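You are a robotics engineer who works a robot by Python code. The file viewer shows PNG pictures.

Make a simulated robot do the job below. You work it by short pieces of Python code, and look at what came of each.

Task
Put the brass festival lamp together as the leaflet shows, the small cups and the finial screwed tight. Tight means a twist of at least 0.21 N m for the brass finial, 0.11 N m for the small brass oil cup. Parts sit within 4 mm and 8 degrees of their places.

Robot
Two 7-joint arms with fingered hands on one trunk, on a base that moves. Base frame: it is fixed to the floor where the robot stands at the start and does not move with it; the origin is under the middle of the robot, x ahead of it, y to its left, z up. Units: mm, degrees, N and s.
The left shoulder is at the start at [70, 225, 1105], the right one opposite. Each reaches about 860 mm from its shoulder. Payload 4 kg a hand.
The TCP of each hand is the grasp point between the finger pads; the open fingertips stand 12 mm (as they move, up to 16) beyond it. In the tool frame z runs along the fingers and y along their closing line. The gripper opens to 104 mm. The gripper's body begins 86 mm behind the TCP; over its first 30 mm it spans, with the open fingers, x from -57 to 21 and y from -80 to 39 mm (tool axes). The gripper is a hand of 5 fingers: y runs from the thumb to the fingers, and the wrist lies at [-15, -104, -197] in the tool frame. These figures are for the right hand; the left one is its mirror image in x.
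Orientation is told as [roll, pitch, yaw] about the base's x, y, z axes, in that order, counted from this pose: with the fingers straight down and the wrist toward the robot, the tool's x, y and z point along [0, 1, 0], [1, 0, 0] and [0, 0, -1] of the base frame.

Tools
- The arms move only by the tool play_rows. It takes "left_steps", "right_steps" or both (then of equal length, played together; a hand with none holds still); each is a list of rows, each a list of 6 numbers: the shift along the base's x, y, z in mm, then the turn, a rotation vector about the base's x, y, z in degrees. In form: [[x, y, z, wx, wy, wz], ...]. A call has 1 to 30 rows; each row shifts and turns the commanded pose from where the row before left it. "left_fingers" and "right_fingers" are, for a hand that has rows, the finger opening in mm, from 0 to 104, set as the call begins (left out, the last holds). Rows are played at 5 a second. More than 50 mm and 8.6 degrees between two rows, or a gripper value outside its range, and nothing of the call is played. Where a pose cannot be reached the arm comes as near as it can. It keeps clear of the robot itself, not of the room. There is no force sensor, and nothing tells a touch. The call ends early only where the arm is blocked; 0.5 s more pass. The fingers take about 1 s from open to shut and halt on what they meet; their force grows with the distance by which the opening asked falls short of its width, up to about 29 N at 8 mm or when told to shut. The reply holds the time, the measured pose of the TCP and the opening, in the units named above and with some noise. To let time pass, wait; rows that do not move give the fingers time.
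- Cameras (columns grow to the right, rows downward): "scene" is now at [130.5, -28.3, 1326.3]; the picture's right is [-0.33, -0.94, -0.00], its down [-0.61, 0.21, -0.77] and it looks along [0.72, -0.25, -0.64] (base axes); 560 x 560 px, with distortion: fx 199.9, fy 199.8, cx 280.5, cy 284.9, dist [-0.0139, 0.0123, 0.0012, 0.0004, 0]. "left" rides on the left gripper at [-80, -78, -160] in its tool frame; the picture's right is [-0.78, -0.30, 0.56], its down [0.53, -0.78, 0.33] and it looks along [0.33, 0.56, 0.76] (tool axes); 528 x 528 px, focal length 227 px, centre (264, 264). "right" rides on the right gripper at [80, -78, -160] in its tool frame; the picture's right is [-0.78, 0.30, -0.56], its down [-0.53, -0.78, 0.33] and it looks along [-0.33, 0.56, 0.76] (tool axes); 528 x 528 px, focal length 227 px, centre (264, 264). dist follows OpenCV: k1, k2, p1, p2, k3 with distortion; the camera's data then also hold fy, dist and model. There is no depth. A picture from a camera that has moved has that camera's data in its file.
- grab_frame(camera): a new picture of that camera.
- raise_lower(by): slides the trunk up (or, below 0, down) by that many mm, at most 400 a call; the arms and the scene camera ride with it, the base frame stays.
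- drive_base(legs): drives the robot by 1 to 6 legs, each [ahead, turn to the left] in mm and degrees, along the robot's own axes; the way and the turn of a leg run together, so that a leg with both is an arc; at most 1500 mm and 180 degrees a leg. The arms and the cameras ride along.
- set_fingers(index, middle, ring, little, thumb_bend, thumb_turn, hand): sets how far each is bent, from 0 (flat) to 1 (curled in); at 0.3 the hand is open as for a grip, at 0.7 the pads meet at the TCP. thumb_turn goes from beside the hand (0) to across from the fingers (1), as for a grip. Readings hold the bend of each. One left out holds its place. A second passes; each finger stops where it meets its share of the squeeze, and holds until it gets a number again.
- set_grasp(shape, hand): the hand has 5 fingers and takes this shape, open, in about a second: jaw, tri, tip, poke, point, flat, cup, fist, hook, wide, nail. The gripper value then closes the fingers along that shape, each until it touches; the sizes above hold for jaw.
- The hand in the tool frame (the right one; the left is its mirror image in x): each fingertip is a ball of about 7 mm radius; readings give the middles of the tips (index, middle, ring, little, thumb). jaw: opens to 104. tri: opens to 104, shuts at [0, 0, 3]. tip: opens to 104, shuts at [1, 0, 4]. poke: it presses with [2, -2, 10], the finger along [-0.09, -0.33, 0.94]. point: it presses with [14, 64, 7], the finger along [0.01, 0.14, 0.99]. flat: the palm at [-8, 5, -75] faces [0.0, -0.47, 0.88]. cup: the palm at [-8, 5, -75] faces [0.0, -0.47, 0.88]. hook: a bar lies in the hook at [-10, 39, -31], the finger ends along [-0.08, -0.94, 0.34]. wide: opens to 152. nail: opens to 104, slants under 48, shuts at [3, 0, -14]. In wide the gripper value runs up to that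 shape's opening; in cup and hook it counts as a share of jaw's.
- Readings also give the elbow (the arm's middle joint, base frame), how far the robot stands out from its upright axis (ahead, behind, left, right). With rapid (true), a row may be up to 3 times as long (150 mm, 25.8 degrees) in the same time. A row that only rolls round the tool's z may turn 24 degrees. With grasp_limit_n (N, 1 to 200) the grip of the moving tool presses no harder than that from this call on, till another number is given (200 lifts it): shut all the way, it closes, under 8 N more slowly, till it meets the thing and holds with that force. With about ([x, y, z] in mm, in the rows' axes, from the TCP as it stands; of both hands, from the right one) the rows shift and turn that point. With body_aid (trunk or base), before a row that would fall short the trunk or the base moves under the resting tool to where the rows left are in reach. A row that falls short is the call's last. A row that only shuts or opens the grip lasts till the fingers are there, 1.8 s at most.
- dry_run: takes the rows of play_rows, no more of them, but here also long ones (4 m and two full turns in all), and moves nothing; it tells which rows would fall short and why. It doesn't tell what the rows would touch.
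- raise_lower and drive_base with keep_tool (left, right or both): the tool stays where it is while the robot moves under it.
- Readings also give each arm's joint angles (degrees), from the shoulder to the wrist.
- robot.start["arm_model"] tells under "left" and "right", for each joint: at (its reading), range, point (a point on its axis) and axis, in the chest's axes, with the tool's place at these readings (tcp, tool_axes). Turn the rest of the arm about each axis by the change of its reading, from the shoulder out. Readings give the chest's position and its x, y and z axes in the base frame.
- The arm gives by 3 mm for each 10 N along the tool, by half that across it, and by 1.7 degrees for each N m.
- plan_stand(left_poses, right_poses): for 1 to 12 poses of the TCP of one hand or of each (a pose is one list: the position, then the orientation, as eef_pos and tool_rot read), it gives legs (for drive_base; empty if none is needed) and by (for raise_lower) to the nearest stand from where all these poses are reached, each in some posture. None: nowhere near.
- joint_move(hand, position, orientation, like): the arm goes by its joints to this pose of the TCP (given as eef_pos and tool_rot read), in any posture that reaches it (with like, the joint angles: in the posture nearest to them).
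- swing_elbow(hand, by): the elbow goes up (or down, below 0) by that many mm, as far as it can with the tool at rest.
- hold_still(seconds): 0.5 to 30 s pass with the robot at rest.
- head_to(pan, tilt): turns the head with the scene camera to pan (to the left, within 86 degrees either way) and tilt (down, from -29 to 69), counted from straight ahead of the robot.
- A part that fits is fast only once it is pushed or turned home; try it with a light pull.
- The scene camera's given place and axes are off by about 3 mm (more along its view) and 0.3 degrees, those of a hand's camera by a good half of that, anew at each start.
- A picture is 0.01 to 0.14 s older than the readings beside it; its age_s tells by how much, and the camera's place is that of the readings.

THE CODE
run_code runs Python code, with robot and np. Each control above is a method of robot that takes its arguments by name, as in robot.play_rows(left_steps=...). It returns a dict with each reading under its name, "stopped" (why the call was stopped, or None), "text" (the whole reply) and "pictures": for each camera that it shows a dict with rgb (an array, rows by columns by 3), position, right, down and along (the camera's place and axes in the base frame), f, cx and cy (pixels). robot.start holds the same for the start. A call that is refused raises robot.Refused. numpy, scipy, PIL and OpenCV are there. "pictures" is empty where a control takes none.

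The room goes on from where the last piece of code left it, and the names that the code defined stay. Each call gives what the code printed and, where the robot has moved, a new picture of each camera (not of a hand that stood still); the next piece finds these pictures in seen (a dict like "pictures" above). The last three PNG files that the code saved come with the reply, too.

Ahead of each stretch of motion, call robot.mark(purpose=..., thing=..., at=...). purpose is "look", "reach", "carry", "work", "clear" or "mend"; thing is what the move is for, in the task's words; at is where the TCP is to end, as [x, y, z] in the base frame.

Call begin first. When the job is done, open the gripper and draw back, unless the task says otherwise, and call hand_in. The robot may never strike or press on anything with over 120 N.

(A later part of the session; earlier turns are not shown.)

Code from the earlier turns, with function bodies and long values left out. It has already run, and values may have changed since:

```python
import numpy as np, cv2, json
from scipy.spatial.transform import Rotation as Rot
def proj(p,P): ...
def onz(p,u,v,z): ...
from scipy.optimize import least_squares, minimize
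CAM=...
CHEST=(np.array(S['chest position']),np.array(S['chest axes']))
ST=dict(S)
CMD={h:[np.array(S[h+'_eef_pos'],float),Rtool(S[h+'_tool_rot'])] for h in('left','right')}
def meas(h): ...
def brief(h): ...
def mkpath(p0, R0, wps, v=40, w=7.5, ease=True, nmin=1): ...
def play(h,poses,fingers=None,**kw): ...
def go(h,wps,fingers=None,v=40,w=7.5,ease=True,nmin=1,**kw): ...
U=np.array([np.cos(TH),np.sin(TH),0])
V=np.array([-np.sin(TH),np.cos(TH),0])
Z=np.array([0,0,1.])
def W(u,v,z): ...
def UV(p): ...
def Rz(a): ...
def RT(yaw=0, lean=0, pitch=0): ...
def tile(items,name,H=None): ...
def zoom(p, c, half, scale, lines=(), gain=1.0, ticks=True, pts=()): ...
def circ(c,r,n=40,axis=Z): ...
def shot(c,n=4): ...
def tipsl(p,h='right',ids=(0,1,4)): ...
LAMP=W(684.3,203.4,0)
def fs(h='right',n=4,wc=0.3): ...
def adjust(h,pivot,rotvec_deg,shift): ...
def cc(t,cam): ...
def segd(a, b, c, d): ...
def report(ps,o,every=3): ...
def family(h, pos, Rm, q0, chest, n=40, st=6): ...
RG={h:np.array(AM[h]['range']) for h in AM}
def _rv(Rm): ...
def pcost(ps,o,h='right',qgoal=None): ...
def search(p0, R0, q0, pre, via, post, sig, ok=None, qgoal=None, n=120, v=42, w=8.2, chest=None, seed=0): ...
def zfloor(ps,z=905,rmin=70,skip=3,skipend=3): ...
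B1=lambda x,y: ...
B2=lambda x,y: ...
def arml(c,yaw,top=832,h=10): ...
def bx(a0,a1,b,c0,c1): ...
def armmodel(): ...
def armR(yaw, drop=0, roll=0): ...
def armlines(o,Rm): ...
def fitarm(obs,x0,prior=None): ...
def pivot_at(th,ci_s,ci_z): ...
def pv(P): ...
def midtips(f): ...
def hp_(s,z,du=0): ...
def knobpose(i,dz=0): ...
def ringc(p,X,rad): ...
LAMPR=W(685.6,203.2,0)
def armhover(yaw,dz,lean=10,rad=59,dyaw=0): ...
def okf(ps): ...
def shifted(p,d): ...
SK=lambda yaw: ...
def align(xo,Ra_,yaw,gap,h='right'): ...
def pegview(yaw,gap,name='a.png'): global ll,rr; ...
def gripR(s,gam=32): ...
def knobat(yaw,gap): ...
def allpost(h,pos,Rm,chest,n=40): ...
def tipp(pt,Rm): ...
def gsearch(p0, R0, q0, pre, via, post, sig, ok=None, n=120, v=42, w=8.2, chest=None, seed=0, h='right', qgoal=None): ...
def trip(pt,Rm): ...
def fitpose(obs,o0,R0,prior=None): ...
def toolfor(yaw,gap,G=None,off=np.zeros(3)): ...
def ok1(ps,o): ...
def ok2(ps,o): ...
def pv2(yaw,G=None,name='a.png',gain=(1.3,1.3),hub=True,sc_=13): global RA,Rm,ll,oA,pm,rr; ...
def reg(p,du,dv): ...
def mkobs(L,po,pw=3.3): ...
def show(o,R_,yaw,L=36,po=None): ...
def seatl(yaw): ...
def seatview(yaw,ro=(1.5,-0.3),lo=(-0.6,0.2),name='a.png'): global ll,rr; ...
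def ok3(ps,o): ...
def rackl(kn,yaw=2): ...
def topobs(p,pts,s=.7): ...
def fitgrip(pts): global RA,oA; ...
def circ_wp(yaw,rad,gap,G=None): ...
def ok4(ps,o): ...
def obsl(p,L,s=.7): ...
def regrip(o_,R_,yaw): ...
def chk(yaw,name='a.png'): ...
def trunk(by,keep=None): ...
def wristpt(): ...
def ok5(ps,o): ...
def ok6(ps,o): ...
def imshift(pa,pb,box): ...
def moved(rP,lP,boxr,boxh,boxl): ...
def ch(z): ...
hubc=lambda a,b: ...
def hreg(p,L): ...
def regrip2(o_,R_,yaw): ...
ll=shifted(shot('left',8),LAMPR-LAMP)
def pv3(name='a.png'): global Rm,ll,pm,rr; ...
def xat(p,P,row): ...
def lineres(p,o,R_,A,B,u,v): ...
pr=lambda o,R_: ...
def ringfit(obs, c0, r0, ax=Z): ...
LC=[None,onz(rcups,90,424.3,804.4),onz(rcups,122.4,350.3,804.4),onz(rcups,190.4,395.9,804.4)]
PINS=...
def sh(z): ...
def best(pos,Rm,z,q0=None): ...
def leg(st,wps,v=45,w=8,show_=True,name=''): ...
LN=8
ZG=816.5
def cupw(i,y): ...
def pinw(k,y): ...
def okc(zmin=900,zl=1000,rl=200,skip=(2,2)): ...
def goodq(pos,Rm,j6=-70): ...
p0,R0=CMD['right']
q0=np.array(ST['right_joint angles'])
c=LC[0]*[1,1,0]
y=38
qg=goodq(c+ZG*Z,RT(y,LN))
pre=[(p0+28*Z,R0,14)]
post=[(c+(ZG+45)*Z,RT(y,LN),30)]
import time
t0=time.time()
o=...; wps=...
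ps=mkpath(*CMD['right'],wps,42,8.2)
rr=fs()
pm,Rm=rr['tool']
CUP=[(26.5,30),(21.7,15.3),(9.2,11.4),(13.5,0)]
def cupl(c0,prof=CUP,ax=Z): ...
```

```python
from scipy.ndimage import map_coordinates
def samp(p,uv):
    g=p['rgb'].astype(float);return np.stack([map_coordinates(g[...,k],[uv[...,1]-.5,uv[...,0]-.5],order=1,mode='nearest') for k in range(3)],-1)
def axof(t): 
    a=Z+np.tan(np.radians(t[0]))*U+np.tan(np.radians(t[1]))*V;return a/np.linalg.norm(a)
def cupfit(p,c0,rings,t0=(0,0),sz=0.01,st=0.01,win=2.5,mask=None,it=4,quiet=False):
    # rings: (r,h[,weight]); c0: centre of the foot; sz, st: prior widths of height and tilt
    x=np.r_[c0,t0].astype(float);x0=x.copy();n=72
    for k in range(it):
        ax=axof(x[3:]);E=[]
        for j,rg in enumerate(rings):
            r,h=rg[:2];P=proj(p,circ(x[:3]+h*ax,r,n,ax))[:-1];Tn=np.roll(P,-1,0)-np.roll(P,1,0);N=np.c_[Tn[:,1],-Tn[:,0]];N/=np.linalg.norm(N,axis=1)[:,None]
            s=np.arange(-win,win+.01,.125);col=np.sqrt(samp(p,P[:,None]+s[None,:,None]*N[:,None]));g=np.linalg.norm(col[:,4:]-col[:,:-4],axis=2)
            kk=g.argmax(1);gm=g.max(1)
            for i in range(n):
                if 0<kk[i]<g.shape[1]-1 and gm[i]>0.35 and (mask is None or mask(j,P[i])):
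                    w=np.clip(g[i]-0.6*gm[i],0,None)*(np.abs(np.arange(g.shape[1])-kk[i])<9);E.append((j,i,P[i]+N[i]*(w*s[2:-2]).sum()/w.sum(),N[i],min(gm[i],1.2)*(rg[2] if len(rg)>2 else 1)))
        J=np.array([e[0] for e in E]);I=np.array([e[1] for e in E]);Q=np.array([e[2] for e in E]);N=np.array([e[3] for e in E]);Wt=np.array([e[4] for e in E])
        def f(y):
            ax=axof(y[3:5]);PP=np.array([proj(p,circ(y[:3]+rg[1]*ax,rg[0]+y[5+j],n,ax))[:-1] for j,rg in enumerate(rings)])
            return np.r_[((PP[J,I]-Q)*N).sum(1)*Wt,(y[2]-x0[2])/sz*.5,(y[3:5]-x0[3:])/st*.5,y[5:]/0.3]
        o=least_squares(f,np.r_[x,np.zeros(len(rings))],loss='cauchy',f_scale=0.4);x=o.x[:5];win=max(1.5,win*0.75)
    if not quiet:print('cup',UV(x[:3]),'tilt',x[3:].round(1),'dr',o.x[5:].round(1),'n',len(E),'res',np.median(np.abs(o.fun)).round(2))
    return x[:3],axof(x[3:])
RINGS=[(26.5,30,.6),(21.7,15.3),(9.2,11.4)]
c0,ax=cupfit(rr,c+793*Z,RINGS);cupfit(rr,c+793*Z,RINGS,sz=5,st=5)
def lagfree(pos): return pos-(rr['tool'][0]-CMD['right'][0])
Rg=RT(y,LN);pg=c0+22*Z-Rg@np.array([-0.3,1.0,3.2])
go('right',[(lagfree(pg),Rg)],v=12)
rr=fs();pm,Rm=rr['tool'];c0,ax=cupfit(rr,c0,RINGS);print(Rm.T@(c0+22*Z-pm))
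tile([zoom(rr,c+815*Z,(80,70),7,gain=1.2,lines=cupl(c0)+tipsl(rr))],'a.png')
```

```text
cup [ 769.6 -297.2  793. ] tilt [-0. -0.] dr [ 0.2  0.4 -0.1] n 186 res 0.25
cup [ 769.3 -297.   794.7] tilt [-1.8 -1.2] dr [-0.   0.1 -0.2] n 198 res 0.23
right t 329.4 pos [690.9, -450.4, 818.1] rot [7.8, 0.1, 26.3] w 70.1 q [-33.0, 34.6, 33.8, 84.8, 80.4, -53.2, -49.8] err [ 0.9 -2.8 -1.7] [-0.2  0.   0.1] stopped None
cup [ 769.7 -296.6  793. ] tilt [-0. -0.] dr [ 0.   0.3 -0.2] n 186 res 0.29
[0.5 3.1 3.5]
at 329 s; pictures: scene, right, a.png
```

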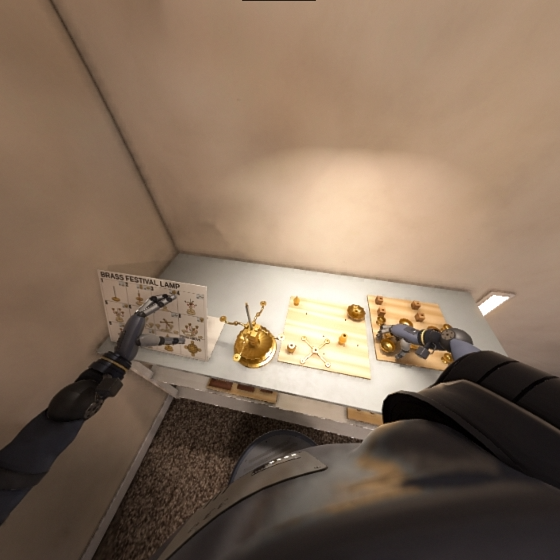

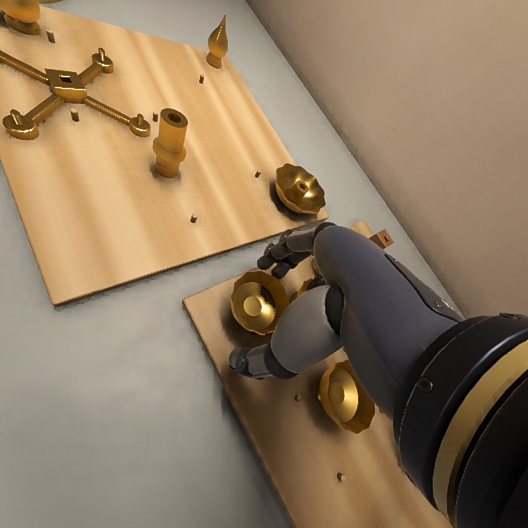

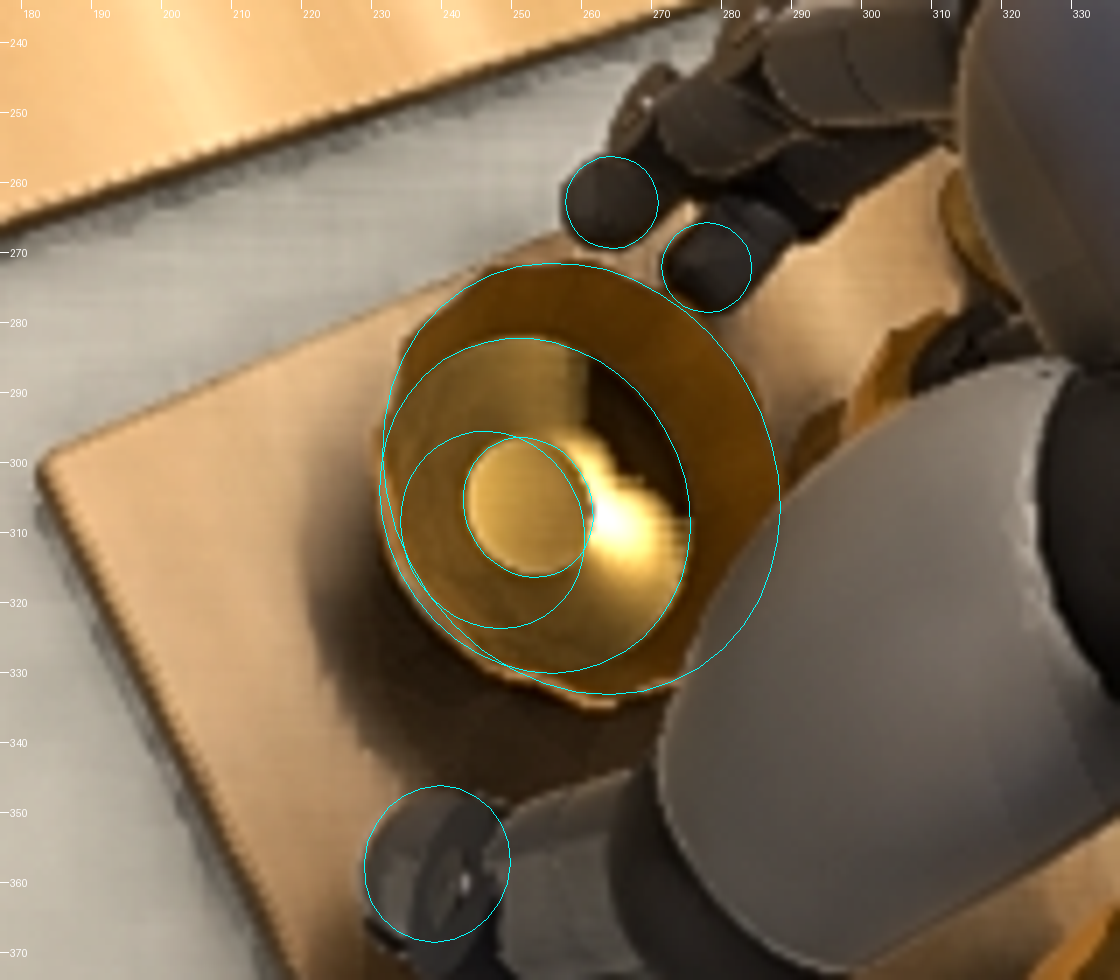

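```python
d=Rm@(np.array([0.5,3.1,3.5])-np.array([-0.3,1.0,3.2]))
p1=CMD['right'][0]+d
play('right',[(p1,Rg)]*6,fingers=0,grasp_limit_n=10);brief('right')
rr=fs();pm,Rm=rr['tool'];c1,ax=cupfit(rr,c0,RINGS,sz=1,st=5);print(Rm.T@(c1+22*Z-pm),ST['right_fingertips'])
tile([zoom(rr,c+815*Z,(80,70),7,gain=1.2,lines=cupl(c1,ax=ax)+tipsl(rr))],'a.png')
```

```text
right t 331.7 pos [692.7, -448.5, 817.1] rot [7.8, 0.1, 26.3] w 40.5 q [-32.9, 34.5, 33.5, 85.1, 79.9, -52.9, -49.3] err [ 1.2 -2.6 -2.5] [-0.2  0.   0.1] stopped None
cup [ 767.3 -297.9  796.7] tilt [ 4.4 -0.4] dr [ 0.  -0.  -0.1] n 168 res 0.22
[ 0.3 -1.9 -0.8] [[8.7, 25.9, 4.0], [-9.0, 26.8, 3.6], [-24.4, -6.7, -62.7], [-35.9, -8.1, -69.0], [-0.7, -27.8, 2.7]]
at 332 s; pictures: scene, right, a.png
```

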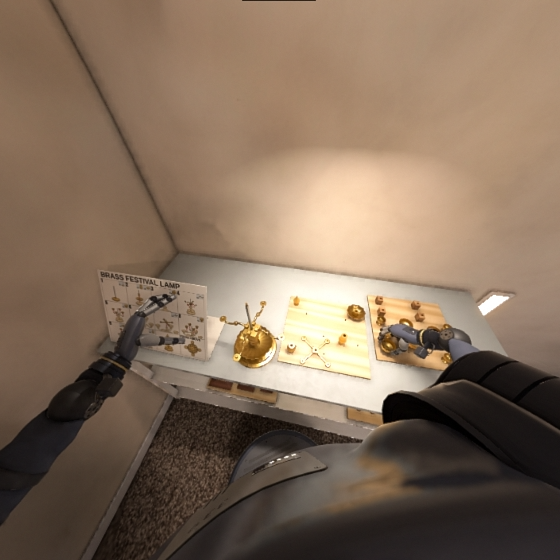

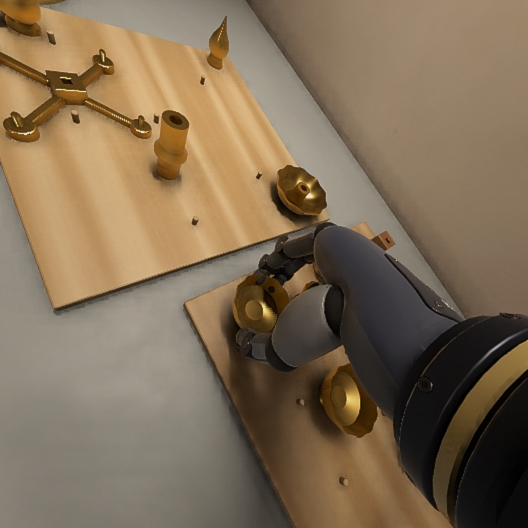

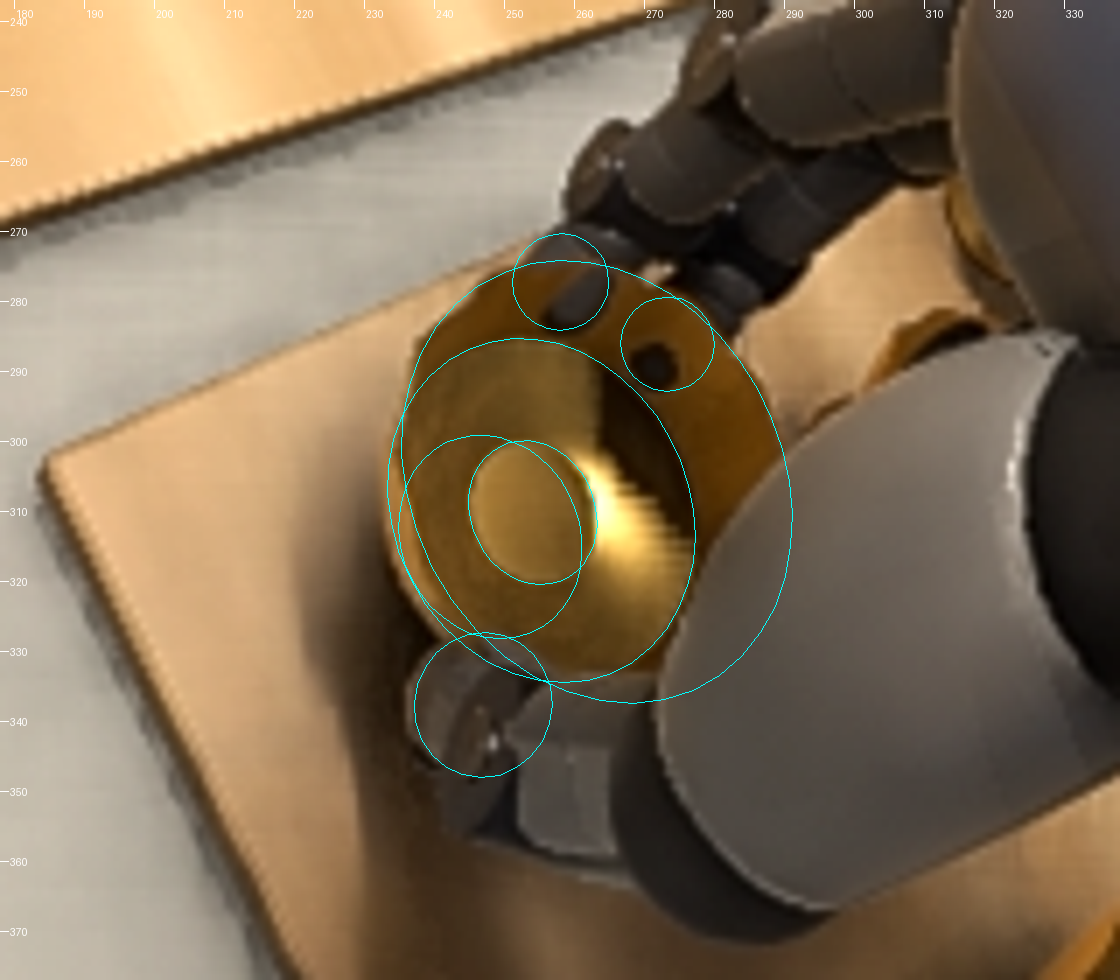

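```python
k='left';yp=60
robot.mark(purpose='carry',thing='first large cup',at=(PINS[k]+14*Z).round().tolist())
go('right',[(p1+48*Z,Rg)],v=20,grasp_limit_n=8)
rr=fs();pm,Rm=rr['tool'];c2,ax2=cupfit(rr,c1+(pm-p1)*[0,0,1],RINGS,t0=(4.4,-.4),sz=3,st=5);print(Rm.T@(c2+22*Z-pm),Rm.T@ax2,ST['right_fingertips'])
tile([zoom(rr,c2+22*Z,(80,70),7,gain=1.2,lines=cupl(c2,ax=ax2)+tipsl(rr))],'a.png')
```

```text
right t 332.8 pos [691.9, -448.8, 864.2] rot [7.8, 0.1, 26.3] w 38.9 q [-37.5, 36.4, 38.2, 92.9, 79.7, -56.0, -42.6] err [ 0.4 -2.9 -3.4] [-0.2  0.   0.1] stopped None
cup [ 767.3 -297.8  845. ] tilt [ 5.  -2.1] dr [ 0.4  0.  -0.2] n 162 res 0.18
[ 0.7 -1.7 -1.4] [ 0.1  0.  -1. ] [[8.7, 25.9, 4.0], [-9.6, 27.1, 3.3], [-24.8, -5.4, -64.9], [-37.0, -6.5, -71.3], [0.0, -27.2, 3.6]]
at 333 s; pictures: scene, right, a.png
```

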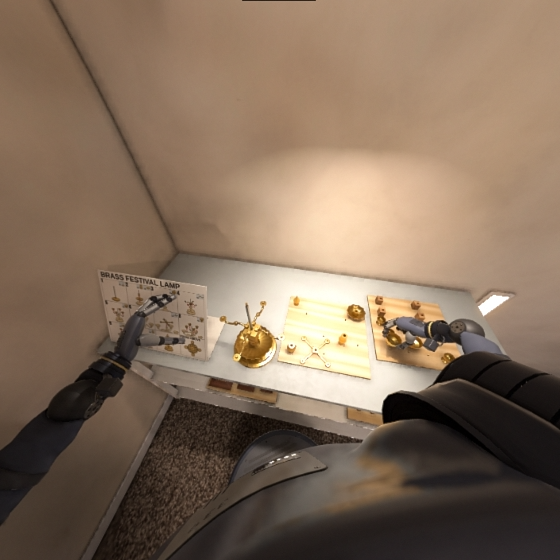

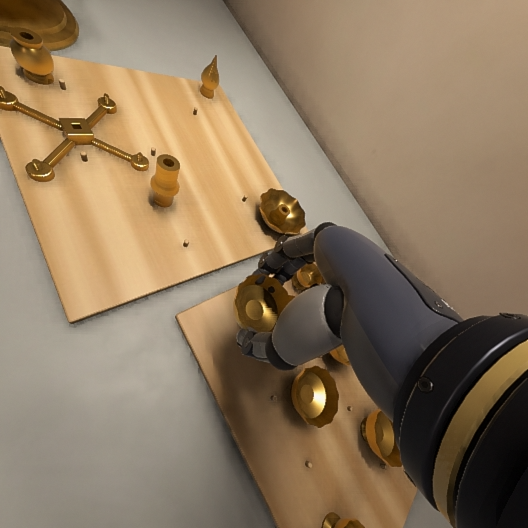

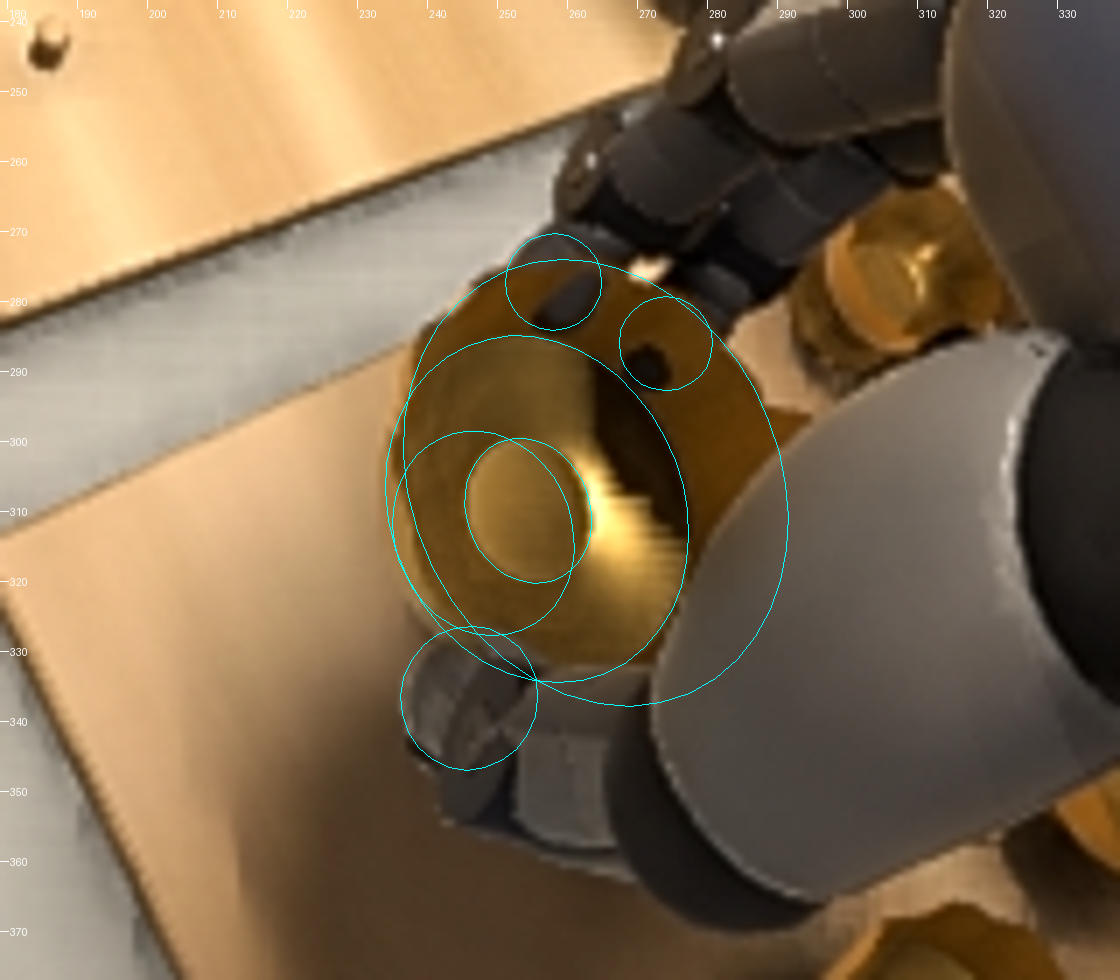

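```python
GC=(Rm.T@(c2-pm),Rm.T@ax2);print(GC)
def rot2(a,b):
    v=np.cross(a,b);s=np.linalg.norm(v);return Rot.from_rotvec(v/s*np.arctan2(s,a@b)).as_matrix() if s>1e-9 else np.eye(3)
def cuppose(foot,yaw,G=None,ln=None):
    G=G or GC;R_=RT(yaw,LN if ln is None else ln);R_=rot2(R_@G[1],Z)@R_;return (foot-R_@G[0],R_)
pl,Rl=meas('left');LT=np.array([pl+Rl@np.array(t) for t in ST['left_fingertips']]);print(UV(LT).round())
for yp in(45,60,75,90):
    p_,R_=cuppose(PINS['left']+25*Z,yp);cam=p_+R_@CAM['right']['p'];print(yp,UV(cam).round(),np.linalg.norm(LT-cam,axis=1).min().round(),UV(p_+R_@np.array([0,45,3])).round(),goodq(p_,R_).round())
```

```text
(array([-2.3, -1.7, 20.4]), array([ 0.1,  0. , -1. ]))
[[ 630.  384. 1121.]
 [ 633.  398. 1110.]
 [ 632.  413. 1103.]
 [ 618.  432. 1102.]
 [ 550.  343. 1047.]]
45 [ 590.  301. 1149.] 96.0 [732. 344. 988.] [ 62.  22. -82.  97.  29. -70.  68.]
60 [ 596.  273. 1149.] 119.0 [723. 351. 988.] [ 43.  18. -55.  96.  28. -71.  32.]
75 [ 609.  247. 1149.] 141.0 [712. 355. 988.] [ 40.  16. -47.  93.  38. -69.   8.]
90 [ 629.  225. 1149.] 161.0 [700. 356. 988.] [ 42.  16. -46.  88.  52. -69. -12.]
at 333 s; pictures: none, as the robot has not moved
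```

```python
HS=np.array([[0,0,10,32],[0,40,-10,20],[0,-40,-10,18],[-5,45,-50,25],[0,-35,-55,28],[-15,5,-90,45],[-15,-40,-125,48],[-15,-104,-197,45],[80,-78,-160,28],[40,-85,-170,22]],float)
def leftsph():
    pl,Rl=meas('left');S=HS.copy();S[:,0]*=-1;S=S[1:];S[0,1]=60;S[1,1]=-60
    return np.c_[pl+S[:,:3]@Rl.T,S[:,3]]
OBST={}
def lampobs():
    O=[np.r_[LAMPR+z*Z,6] for z in np.arange(930,1072,10)]+[np.r_[LAMPR+905*Z,38]]
    for k,c in PINS.items():O+=[np.r_[c-6*Z,13],np.r_[(c+LAMPR+930*Z)/2,10]]
    for v in OBST.values():O+=list(v)
    return np.array(O)
def clearance(ps,o=None,left=True):
    O=np.r_[lampobs(),leftsph()] if left else lampobs();out=[]
    for j,(p,R_) in enumerate(ps):
        S=np.c_[p+HS[:,:3]@R_.T,HS[:,3]]
        if o is not None:
            e,w_=W(*o[j][1][3]),W(*o[j][1][5]);S=np.r_[S,[np.r_[e+a*(w_-e),42] for a in np.linspace(0,.85,6)]]
        d=(np.linalg.norm(S[:,None,:3]-O[None,:,:3],axis=2)-S[:,None,3]-O[None,:,3]).min()
        Tb=UV(S[:,:3]);hz=1043-np.abs(Tb[:,0]-690)*2.75
        dl=(np.maximum(369-Tb[:,1],(Tb[:,2]-hz)*0.35)-S[:,3]).min()
        out.append(min(d,dl))
    return np.array(out)
def okp(zmin=900,cl=25,skip=(2,3),wl=0.06):
    def f(ps,o):
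        P=np.array([p for p,_ in ps]);n=len(P);I=slice(skip[0],n-skip[1]);tilt=np.array([np.degrees(np.arccos(-Rm[2,2])) for _,Rm in ps])
        return np.clip(zmin-P[:,2],0,None)[I].sum()*2+np.linalg.norm(np.diff(P,axis=0),axis=1).sum()*wl+np.clip(cl-clearance(ps,o),0,None)[I].sum()*4+np.clip(tilt-26,0,None).sum()
    return f
def plan(pre,via,post,qg=None,n=200,seed=0,**kw):
    p0,R0=CMD['right'];q0=np.array(ST['right_joint angles'])
    wps,ps,o=gsearch(p0,R0,q0,pre,via,post,(35,10),okp(**kw),n=n,qgoal=qg,seed=seed);report(ps,o,2);print(clearance(ps,o).round());return ps
yp=55;ph_,Rh_=cuppose(PINS[k]+26*Z,yp);qg=goodq(ph_,Rh_);print(qg)
ps=plan([],[(W(795,-150,1060),RT(55,LN)),(W(770,200,1090),RT(60,LN))],[(ph_+35*Z+W(10,-8,0),Rh_),(ph_,Rh_,20)],qg)
```

```text
[ 48.8  20.  -64.   96.9  27.8 -70.   44.3]
cost 84.8 rows 20
[ 770. -281.  883.] yaw 39 [-38.  38.  38.  96.  79. -59. -38.] elb [ 415. -410. 1124.] fore-rod 586 cam-rod 492 e 0.0
[ 775. -227.  946.] yaw 45 [-35.  47.  36. 103.  82. -68. -26.] elb [ 461. -423. 1146.] fore-rod 548 cam-rod 453 e 0.0
[ 781. -172. 1008.] yaw 52 [-27.  57.  31. 105.  89. -75. -16.] elb [ 520. -424. 1172.] fore-rod 518 cam-rod 427 e 0.0
[ 783.  -94. 1026.] yaw 52 [-12.  64.  12. 108.  88. -71.  -2.] elb [ 571. -409. 1189.] fore-rod 451 cam-rod 360 e 0.1
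[ 783.  -11. 1035.] yaw 52 [ 12.  61. -11. 109.  80. -72.  11.] elb [ 619. -364. 1176.] fore-rod 380 cam-rod 291 e 0.0
[ 784.   72. 1045.] yaw 52 [ 29.  49. -24. 106.  71. -78.  20.] elb [ 655. -292. 1147.] fore-rod 317 cam-rod 232 e 0.0
[ 785.  155. 1054.] yaw 52 [ 40.  37. -32.  98.  64. -82.  25.] elb [ 680. -212. 1138.] fore-rod 266 cam-rod 195 e 0.0
[ 775.  232. 1057.] yaw 52 [ 47.  27. -39.  92.  55. -82.  29.] elb [ 688. -144. 1140.] fore-rod 220 cam-rod 175 e 0.0
[ 726.  286. 1033.] yaw 54 [ 46.  21. -50.  99.  35. -78.  35.] elb [ 671. -112. 1123.] fore-rod 151 cam-rod 147 e 0.1
[703. 309. 999.] yaw 55 [ 43.  17. -55.  98.  25. -74.  37.] elb [ 655.  -98. 1108.] fore-rod 114 cam-rod 144 e 0.0
[700. 311. 990.] yaw 55 [ 43.  17. -56.  97.  24. -73.  38.] elb [ 652.  -97. 1104.] fore-rod 106 cam-rod 142 e 0.1
[347. 318. 293. 269. 249. 220. 187. 156. 131. 113. 104.  82.  68.  58.  45.  25.  26.  15.   7.  -2.]
at 333 s; pictures: none, as the robot has not moved
```

```python
lpre=shifted(shot('left',6),LAMPR-LAMP)
play('right',ps);brief('right')
def pinl(c): return [(circ(c,3.7,16),1),(circ(c-7.5*Z,11.5,24),1)]
def cv(k,name='a.png',fit=True,G=None):
    global rr,ll,pm,Rm,cc,cax
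    G=G or GC;rr=fs(n=6);ll=shifted(shot('left',6),LAMPR-LAMP);pm,Rm=rr['tool'];cc,cax=pm+Rm@G[0],Rm@G[1]
    if fit:cc,cax=cupfit(rr,cc,RINGS,t0=np.degrees(np.arctan([cax@U/cax[2],cax@V/cax[2]])),sz=1,st=3)
    ln=cupl(cc,ax=cax)+pinl(PINS[k]);print('foot-pin (u,v,z)',UV(cc-PINS[k]).round(1))
    tile([zoom(rr,PINS[k]+15*Z,(50,50),8,gain=1.2,lines=ln),zoom(ll,PINS[k]+18*Z,(33,33),12,gain=1.4,lines=ln)],name)
cv(k)
```

```text
right t 337.8 pos [752.2, 158.8, 989.4] rot [3.1, -2.7, 43.0] w 38.2 q [40.9, 16.1, -53.4, 96.9, 23.0, -73.5, 35.7] err [ 2.8 -2.8 -0.6] [ 0.  -0.  -0.3] stopped None
cup [704.  308.8 969.2] tilt [-1.8  2. ] dr [ 0. -0.  0.] n 166 res 0.2
foot-pin (u,v,z) [ 2.9 -1.4 25.7]
at 338 s; pictures: scene, right, a.png
```

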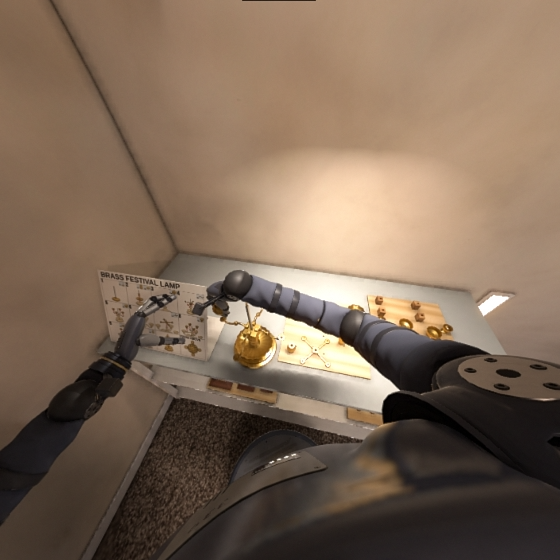

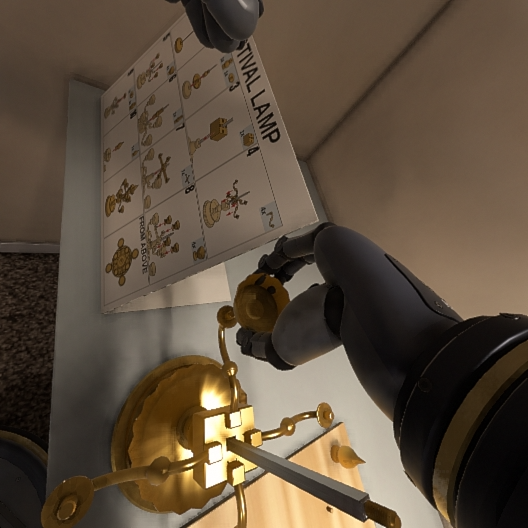

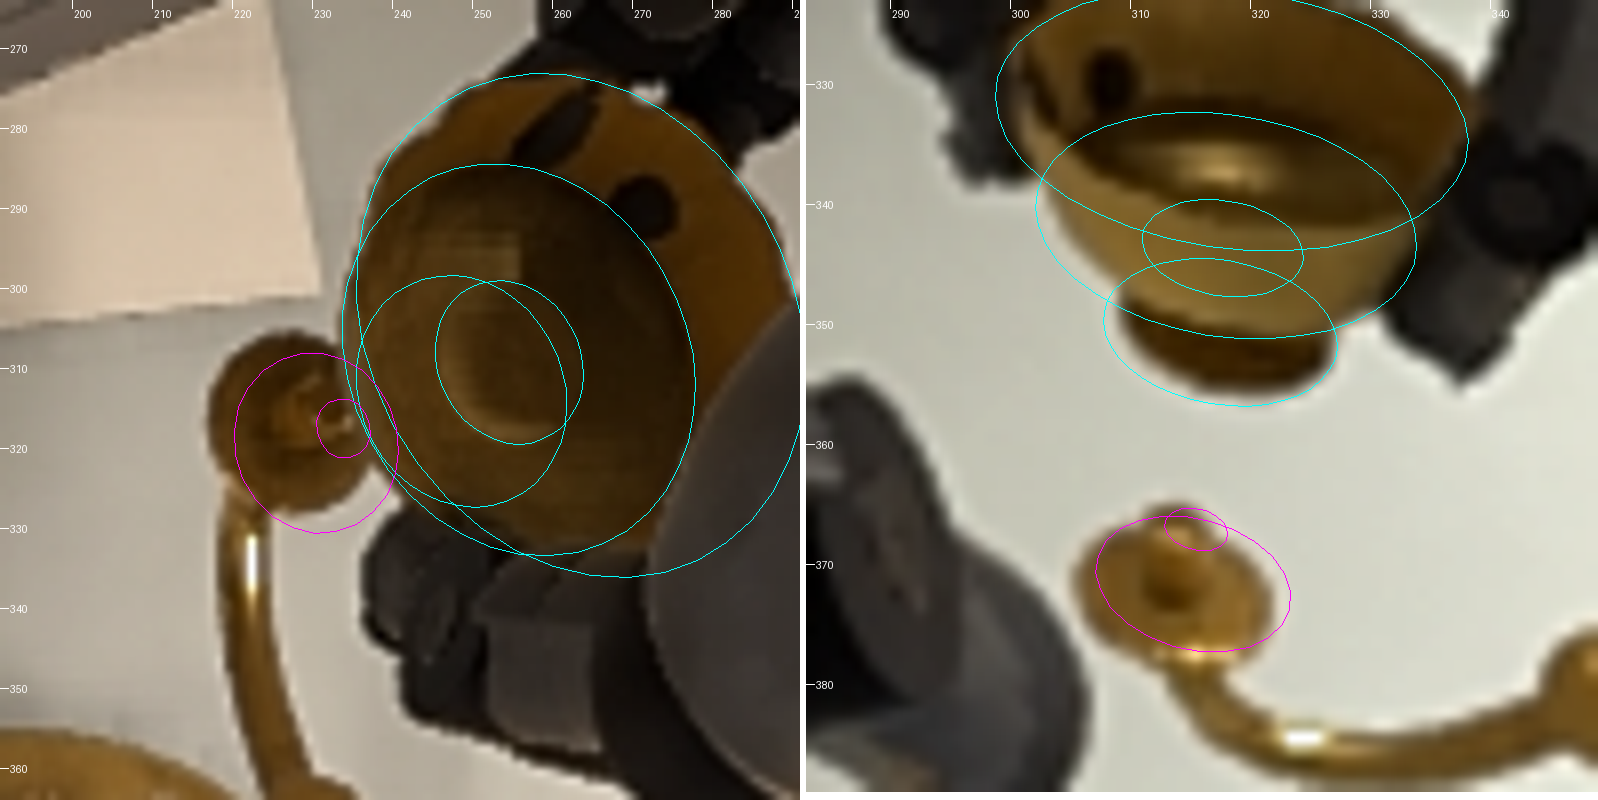

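```python
tile([zoom(rr,(229,316),(18,16),22,gain=3),zoom(ll,(315,363),(18,20),20,gain=1.7)],'a.png')
tile([zoom(ll,PINS['right'],(22,18),18,gain=1.5),zoom(ll,PINS['front'],(25,25),14,gain=1.5)],'b.png')
```

```text
at 338 s; pictures: a.png, b.png
```

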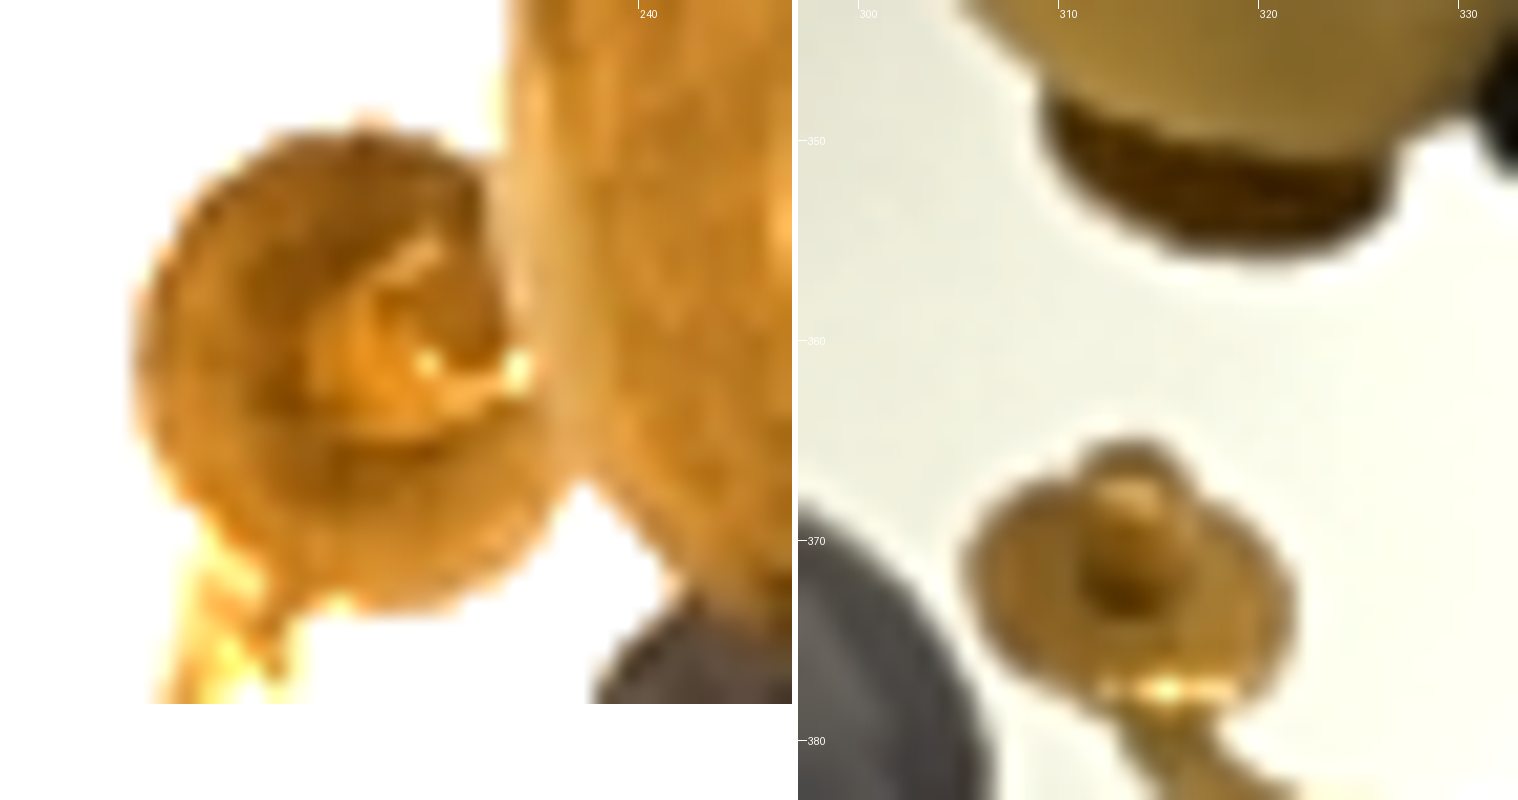

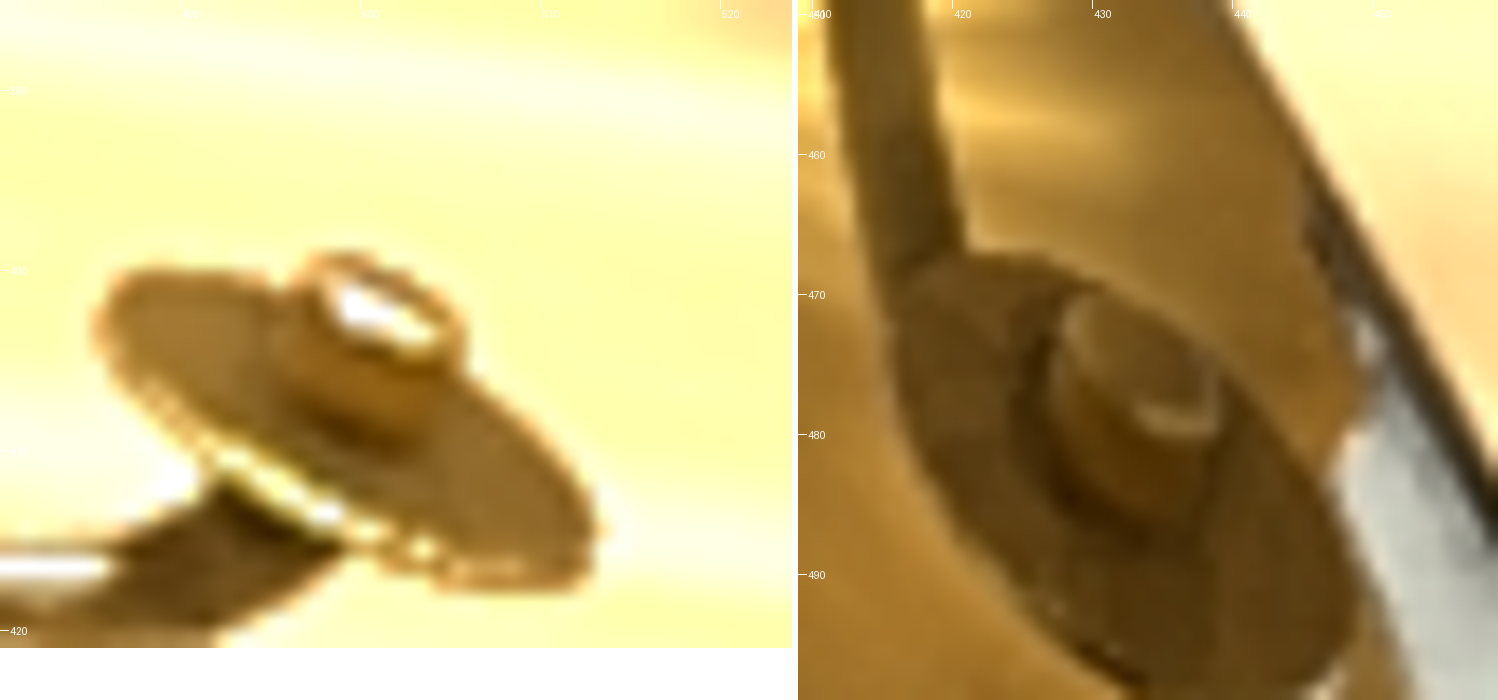

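```python
def edges(p,cen,ax,r,win,sel=None,n=72):
    P3=circ(cen,r,n,ax)[:-1];P=proj(p,P3);Tn=np.roll(P,-1,0)-np.roll(P,1,0);N=np.c_[Tn[:,1],-Tn[:,0]];N/=np.linalg.norm(N,axis=1)[:,None]
    s=np.arange(-win,win+.01,.125);col=np.sqrt(samp(p,P[:,None]+s[None,:,None]*N[:,None]));g=np.linalg.norm(col[:,4:]-col[:,:-4],axis=2);kk=g.argmax(1);gm=g.max(1);E=[]
    d=(p['position']-cen)*[1,1,0];d/=np.linalg.norm(d);cs=(P3-cen)@d/r
    for i in range(n):
        if 0<kk[i]<g.shape[1]-1 and gm[i]>0.3 and (sel is None or sel[0]<=cs[i]<=sel[1]):
            w=np.clip(g[i]-0.6*gm[i],0,None)*(np.abs(np.arange(g.shape[1])-kk[i])<9);E.append((i,P[i]+N[i]*(w*s[2:-2]).sum()/w.sum(),N[i],min(gm[i],1.2)))
    return E
def mfit(views,c0,t0=(0,0),sz=100,st=4,win=2.5,it=4,quiet=False,sr=0.3):
    # views: (pic,[(r,h,weight,sel)]); sel: range of cos(angle from the side facing the camera)
    x=np.r_[c0,t0].astype(float);x0=x.copy();n=72;L=[(p,)+tuple(rg) for p,R_ in views for rg in R_]
    for k in range(it):
        ax=axof(x[3:]);EE=[edges(p,x[:3]+h*ax,ax,r,win,sel) for p,r,h,w,sel in L]
        EE=[(np.array([e[0] for e in E],int),np.array([e[1] for e in E]).reshape(-1,2),np.array([e[2] for e in E]).reshape(-1,2),np.array([e[3] for e in E])) for E in EE]
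        def f(y):
            ax=axof(y[3:5]);out=[]
            for j,((p,r,h,w,sel),(I,Q,N,Wt)) in enumerate(zip(L,EE)):out.append(((proj(p,circ(y[:3]+h*ax,r+y[5+j],n,ax))[I]-Q)*N).sum(1)*Wt*w)
            return np.concatenate(out+[[(y[2]-x0[2])/sz*.5],(y[3:5]-x0[3:])/st*.5,y[5:]/sr])
        o=least_squares(f,np.r_[x,np.zeros(len(L))],loss='cauchy',f_scale=0.4);x=o.x[:5];win=max(1.3,win*0.75)
    if not quiet:print('fit',UV(x[:3]),'tilt',x[3:].round(1),'dr',o.x[5:].round(1),'n',[len(e[0]) for e in EE],'res',np.median(np.abs(o.fun)).round(2))
    return x[:3],axof(x[3:])
def regat(p,X,u,v): return reg(p,*(np.array([u,v])-proj(p,X)))
RR=[(26.7,30,.5,None),(21.9,15.3,1,(-1,0.5)),(9.1,11.4,1,None)]
LR=[(26.7,30,.4,None),(23.3,15,.7,(0.2,1)),(12.5,0,1.5,(0.1,1))]
r2=regat(rr,PINS[k]-9*Z,227.3,316.6);l2=regat(ll,PINS[k]-9*Z,313.6,372.8)
cr,_=mfit([(r2,RR)],cc+(onz(r2,*proj(rr,cc),cc[2])-cc),sz=.01);cl,_=mfit([(l2,LR)],onz(l2,*proj(ll,cc),cc[2]),sz=.01)
cc,cax=mfit([(r2,RR),(l2,LR)],(cr+cl)/2);print(UV(cc-PINS[k]))
def chkc(name='a.png'):
    ln=[circ(cc+h*cax,r,40,cax) for r,h in ((26.7,30),(21.9,15.3),(9.1,11.4),(12.5,0))]+[(circ(PINS[k],3,16),1),(circ(PINS[k]-8*Z,4.2,16),1),(circ(PINS[k]-9*Z,12,24),1)]
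    tile([zoom(r2,PINS[k]+15*Z,(50,50),8,gain=1.5,lines=ln),zoom(l2,PINS[k]+18*Z,(33,33),12,gain=1.4,lines=ln)],name)
chkc()
```

```text
fit [706.4 305.9 969.2] tilt [-2.1  2. ] dr [ 0.  -0.2  0.1] n [39, 40, 69] res 0.17
fit [707.3 305.2 969.2] tilt [-0.7  1.4] dr [ 0. -0.  0.] n [49, 16, 34] res 0.21
fit [704.9 305.6 971.1] tilt [-1.3  1.3] dr [ 0.  -0.3  0.  -0.  -0.   0. ] n [38, 38, 66, 48, 17, 34] res 0.17
[ 3.9 -4.6 27.6]
at 338 s; pictures: a.png
```

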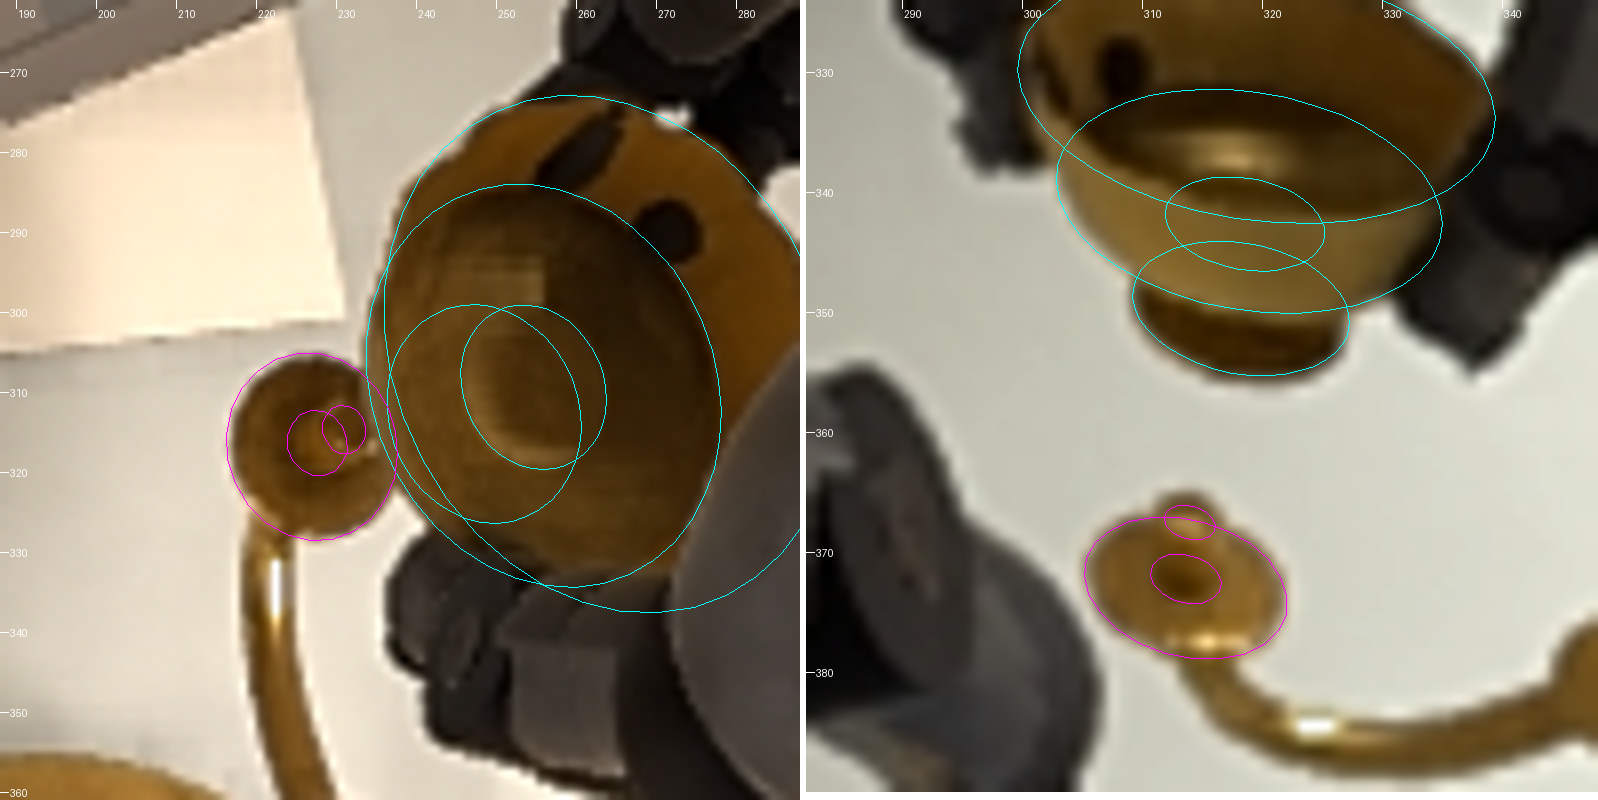

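```python
def cupto(target,frac=1.0):
    Rr=Rot.from_matrix(rot2(cax,Z)).as_rotvec()*frac;return adjust('right',cc,np.degrees(Rr),target-cc)
rA,lA,r2A,l2A=rr,ll,r2,l2
cc=cc+W(0.4,0.1,-0.5)
t1=cupto(PINS[k]+5*Z)
go('right',[(t1[0]+8*Z,t1[1],6),t1+(4,)],ease=False)
def carry_reg(boxr,boxl,Xr,Xl):
    # re-register both new pictures by features near the points Xr, Xl
    global rr,ll,r2,l2,pm,Rm
    rr=fs(n=6);ll=shifted(shot('left',6),LAMPR-LAMP);pm,Rm=rr['tool'];out=[]
    for pa,pa2,pb,X,hb in((rA,r2A,rr,Xr,boxr),(lA,l2A,ll,Xl,boxl)):
        d=pa2['position']-X;e1=np.cross(d,Z);e1/=np.linalg.norm(e1);e2=np.cross(d,e1);e2/=np.linalg.norm(e2)
        g=np.arange(-hb,hb+.01,.5);G=X+g[None,:,None]*e1+g[:,None,None]*e2
        A=np.log(samp(pa2,proj(pa2,G.reshape(-1,3)).reshape(len(g),len(g),2))+12);uvb=proj(pb,G.reshape(-1,3)).reshape(len(g),len(g),2)
        A=A[...,2]-A[...,2].mean();A/=A.std()
        def f(s):
            B=np.log(samp(pb,uvb+s)+12)[...,2];B=B-B.mean();return -np.mean(A*B)/B.std()
        s0=np.array([pa2['cx']-pa['cx'],pa2['cy']-pa['cy']]);o=minimize(f,s0,method='Nelder-Mead',options=dict(initial_simplex=s0+np.array([[0,0],[1,0],[0,1]]),xatol=.02))
        print('reg',s0.round(1),'->',o.x.round(1),round(-o.fun,2));out.append(reg(pb,*o.x))
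    r2,l2=out
YAW=dict(right=-8.2,far=81.8,left=171.8,front=261.8)
def knobp(k): return SK(YAW[k])+armR(YAW[k])@np.array([41.2,0,8.3])
carry_reg(14,14,knobp(k),knobp(k))
cc,cax=mfit([(r2,RR),(l2,LR)],PINS[k]+5*Z);print(UV(cc-PINS[k]));chkc()
```

```text
right t 339.3 pos [746.9, 163.0, 967.5] rot [4.6, -3.1, 43.1] w 38.2 q [38.7, 15.8, -53.7, 94.9, 22.0, -69.5, 35.8] err [ 0.5 -3.4 -0.6] [-0.1 -0.3 -0.1] stopped None
reg [-2.9 -2.9] -> [-3.5 -1.8] 0.9
reg [-1.5  0.4] -> [-1.6  0.4] 1.0
fit [700.1 309.6 950.5] tilt [-0.5  0.6] dr [ 0.  -0.2 -0.  -0.1  0.   0. ] n [36, 36, 57, 54, 18, 34] res 0.17
[-0.9 -0.6  7. ]
at 339 s; pictures: scene, right, a.png
```

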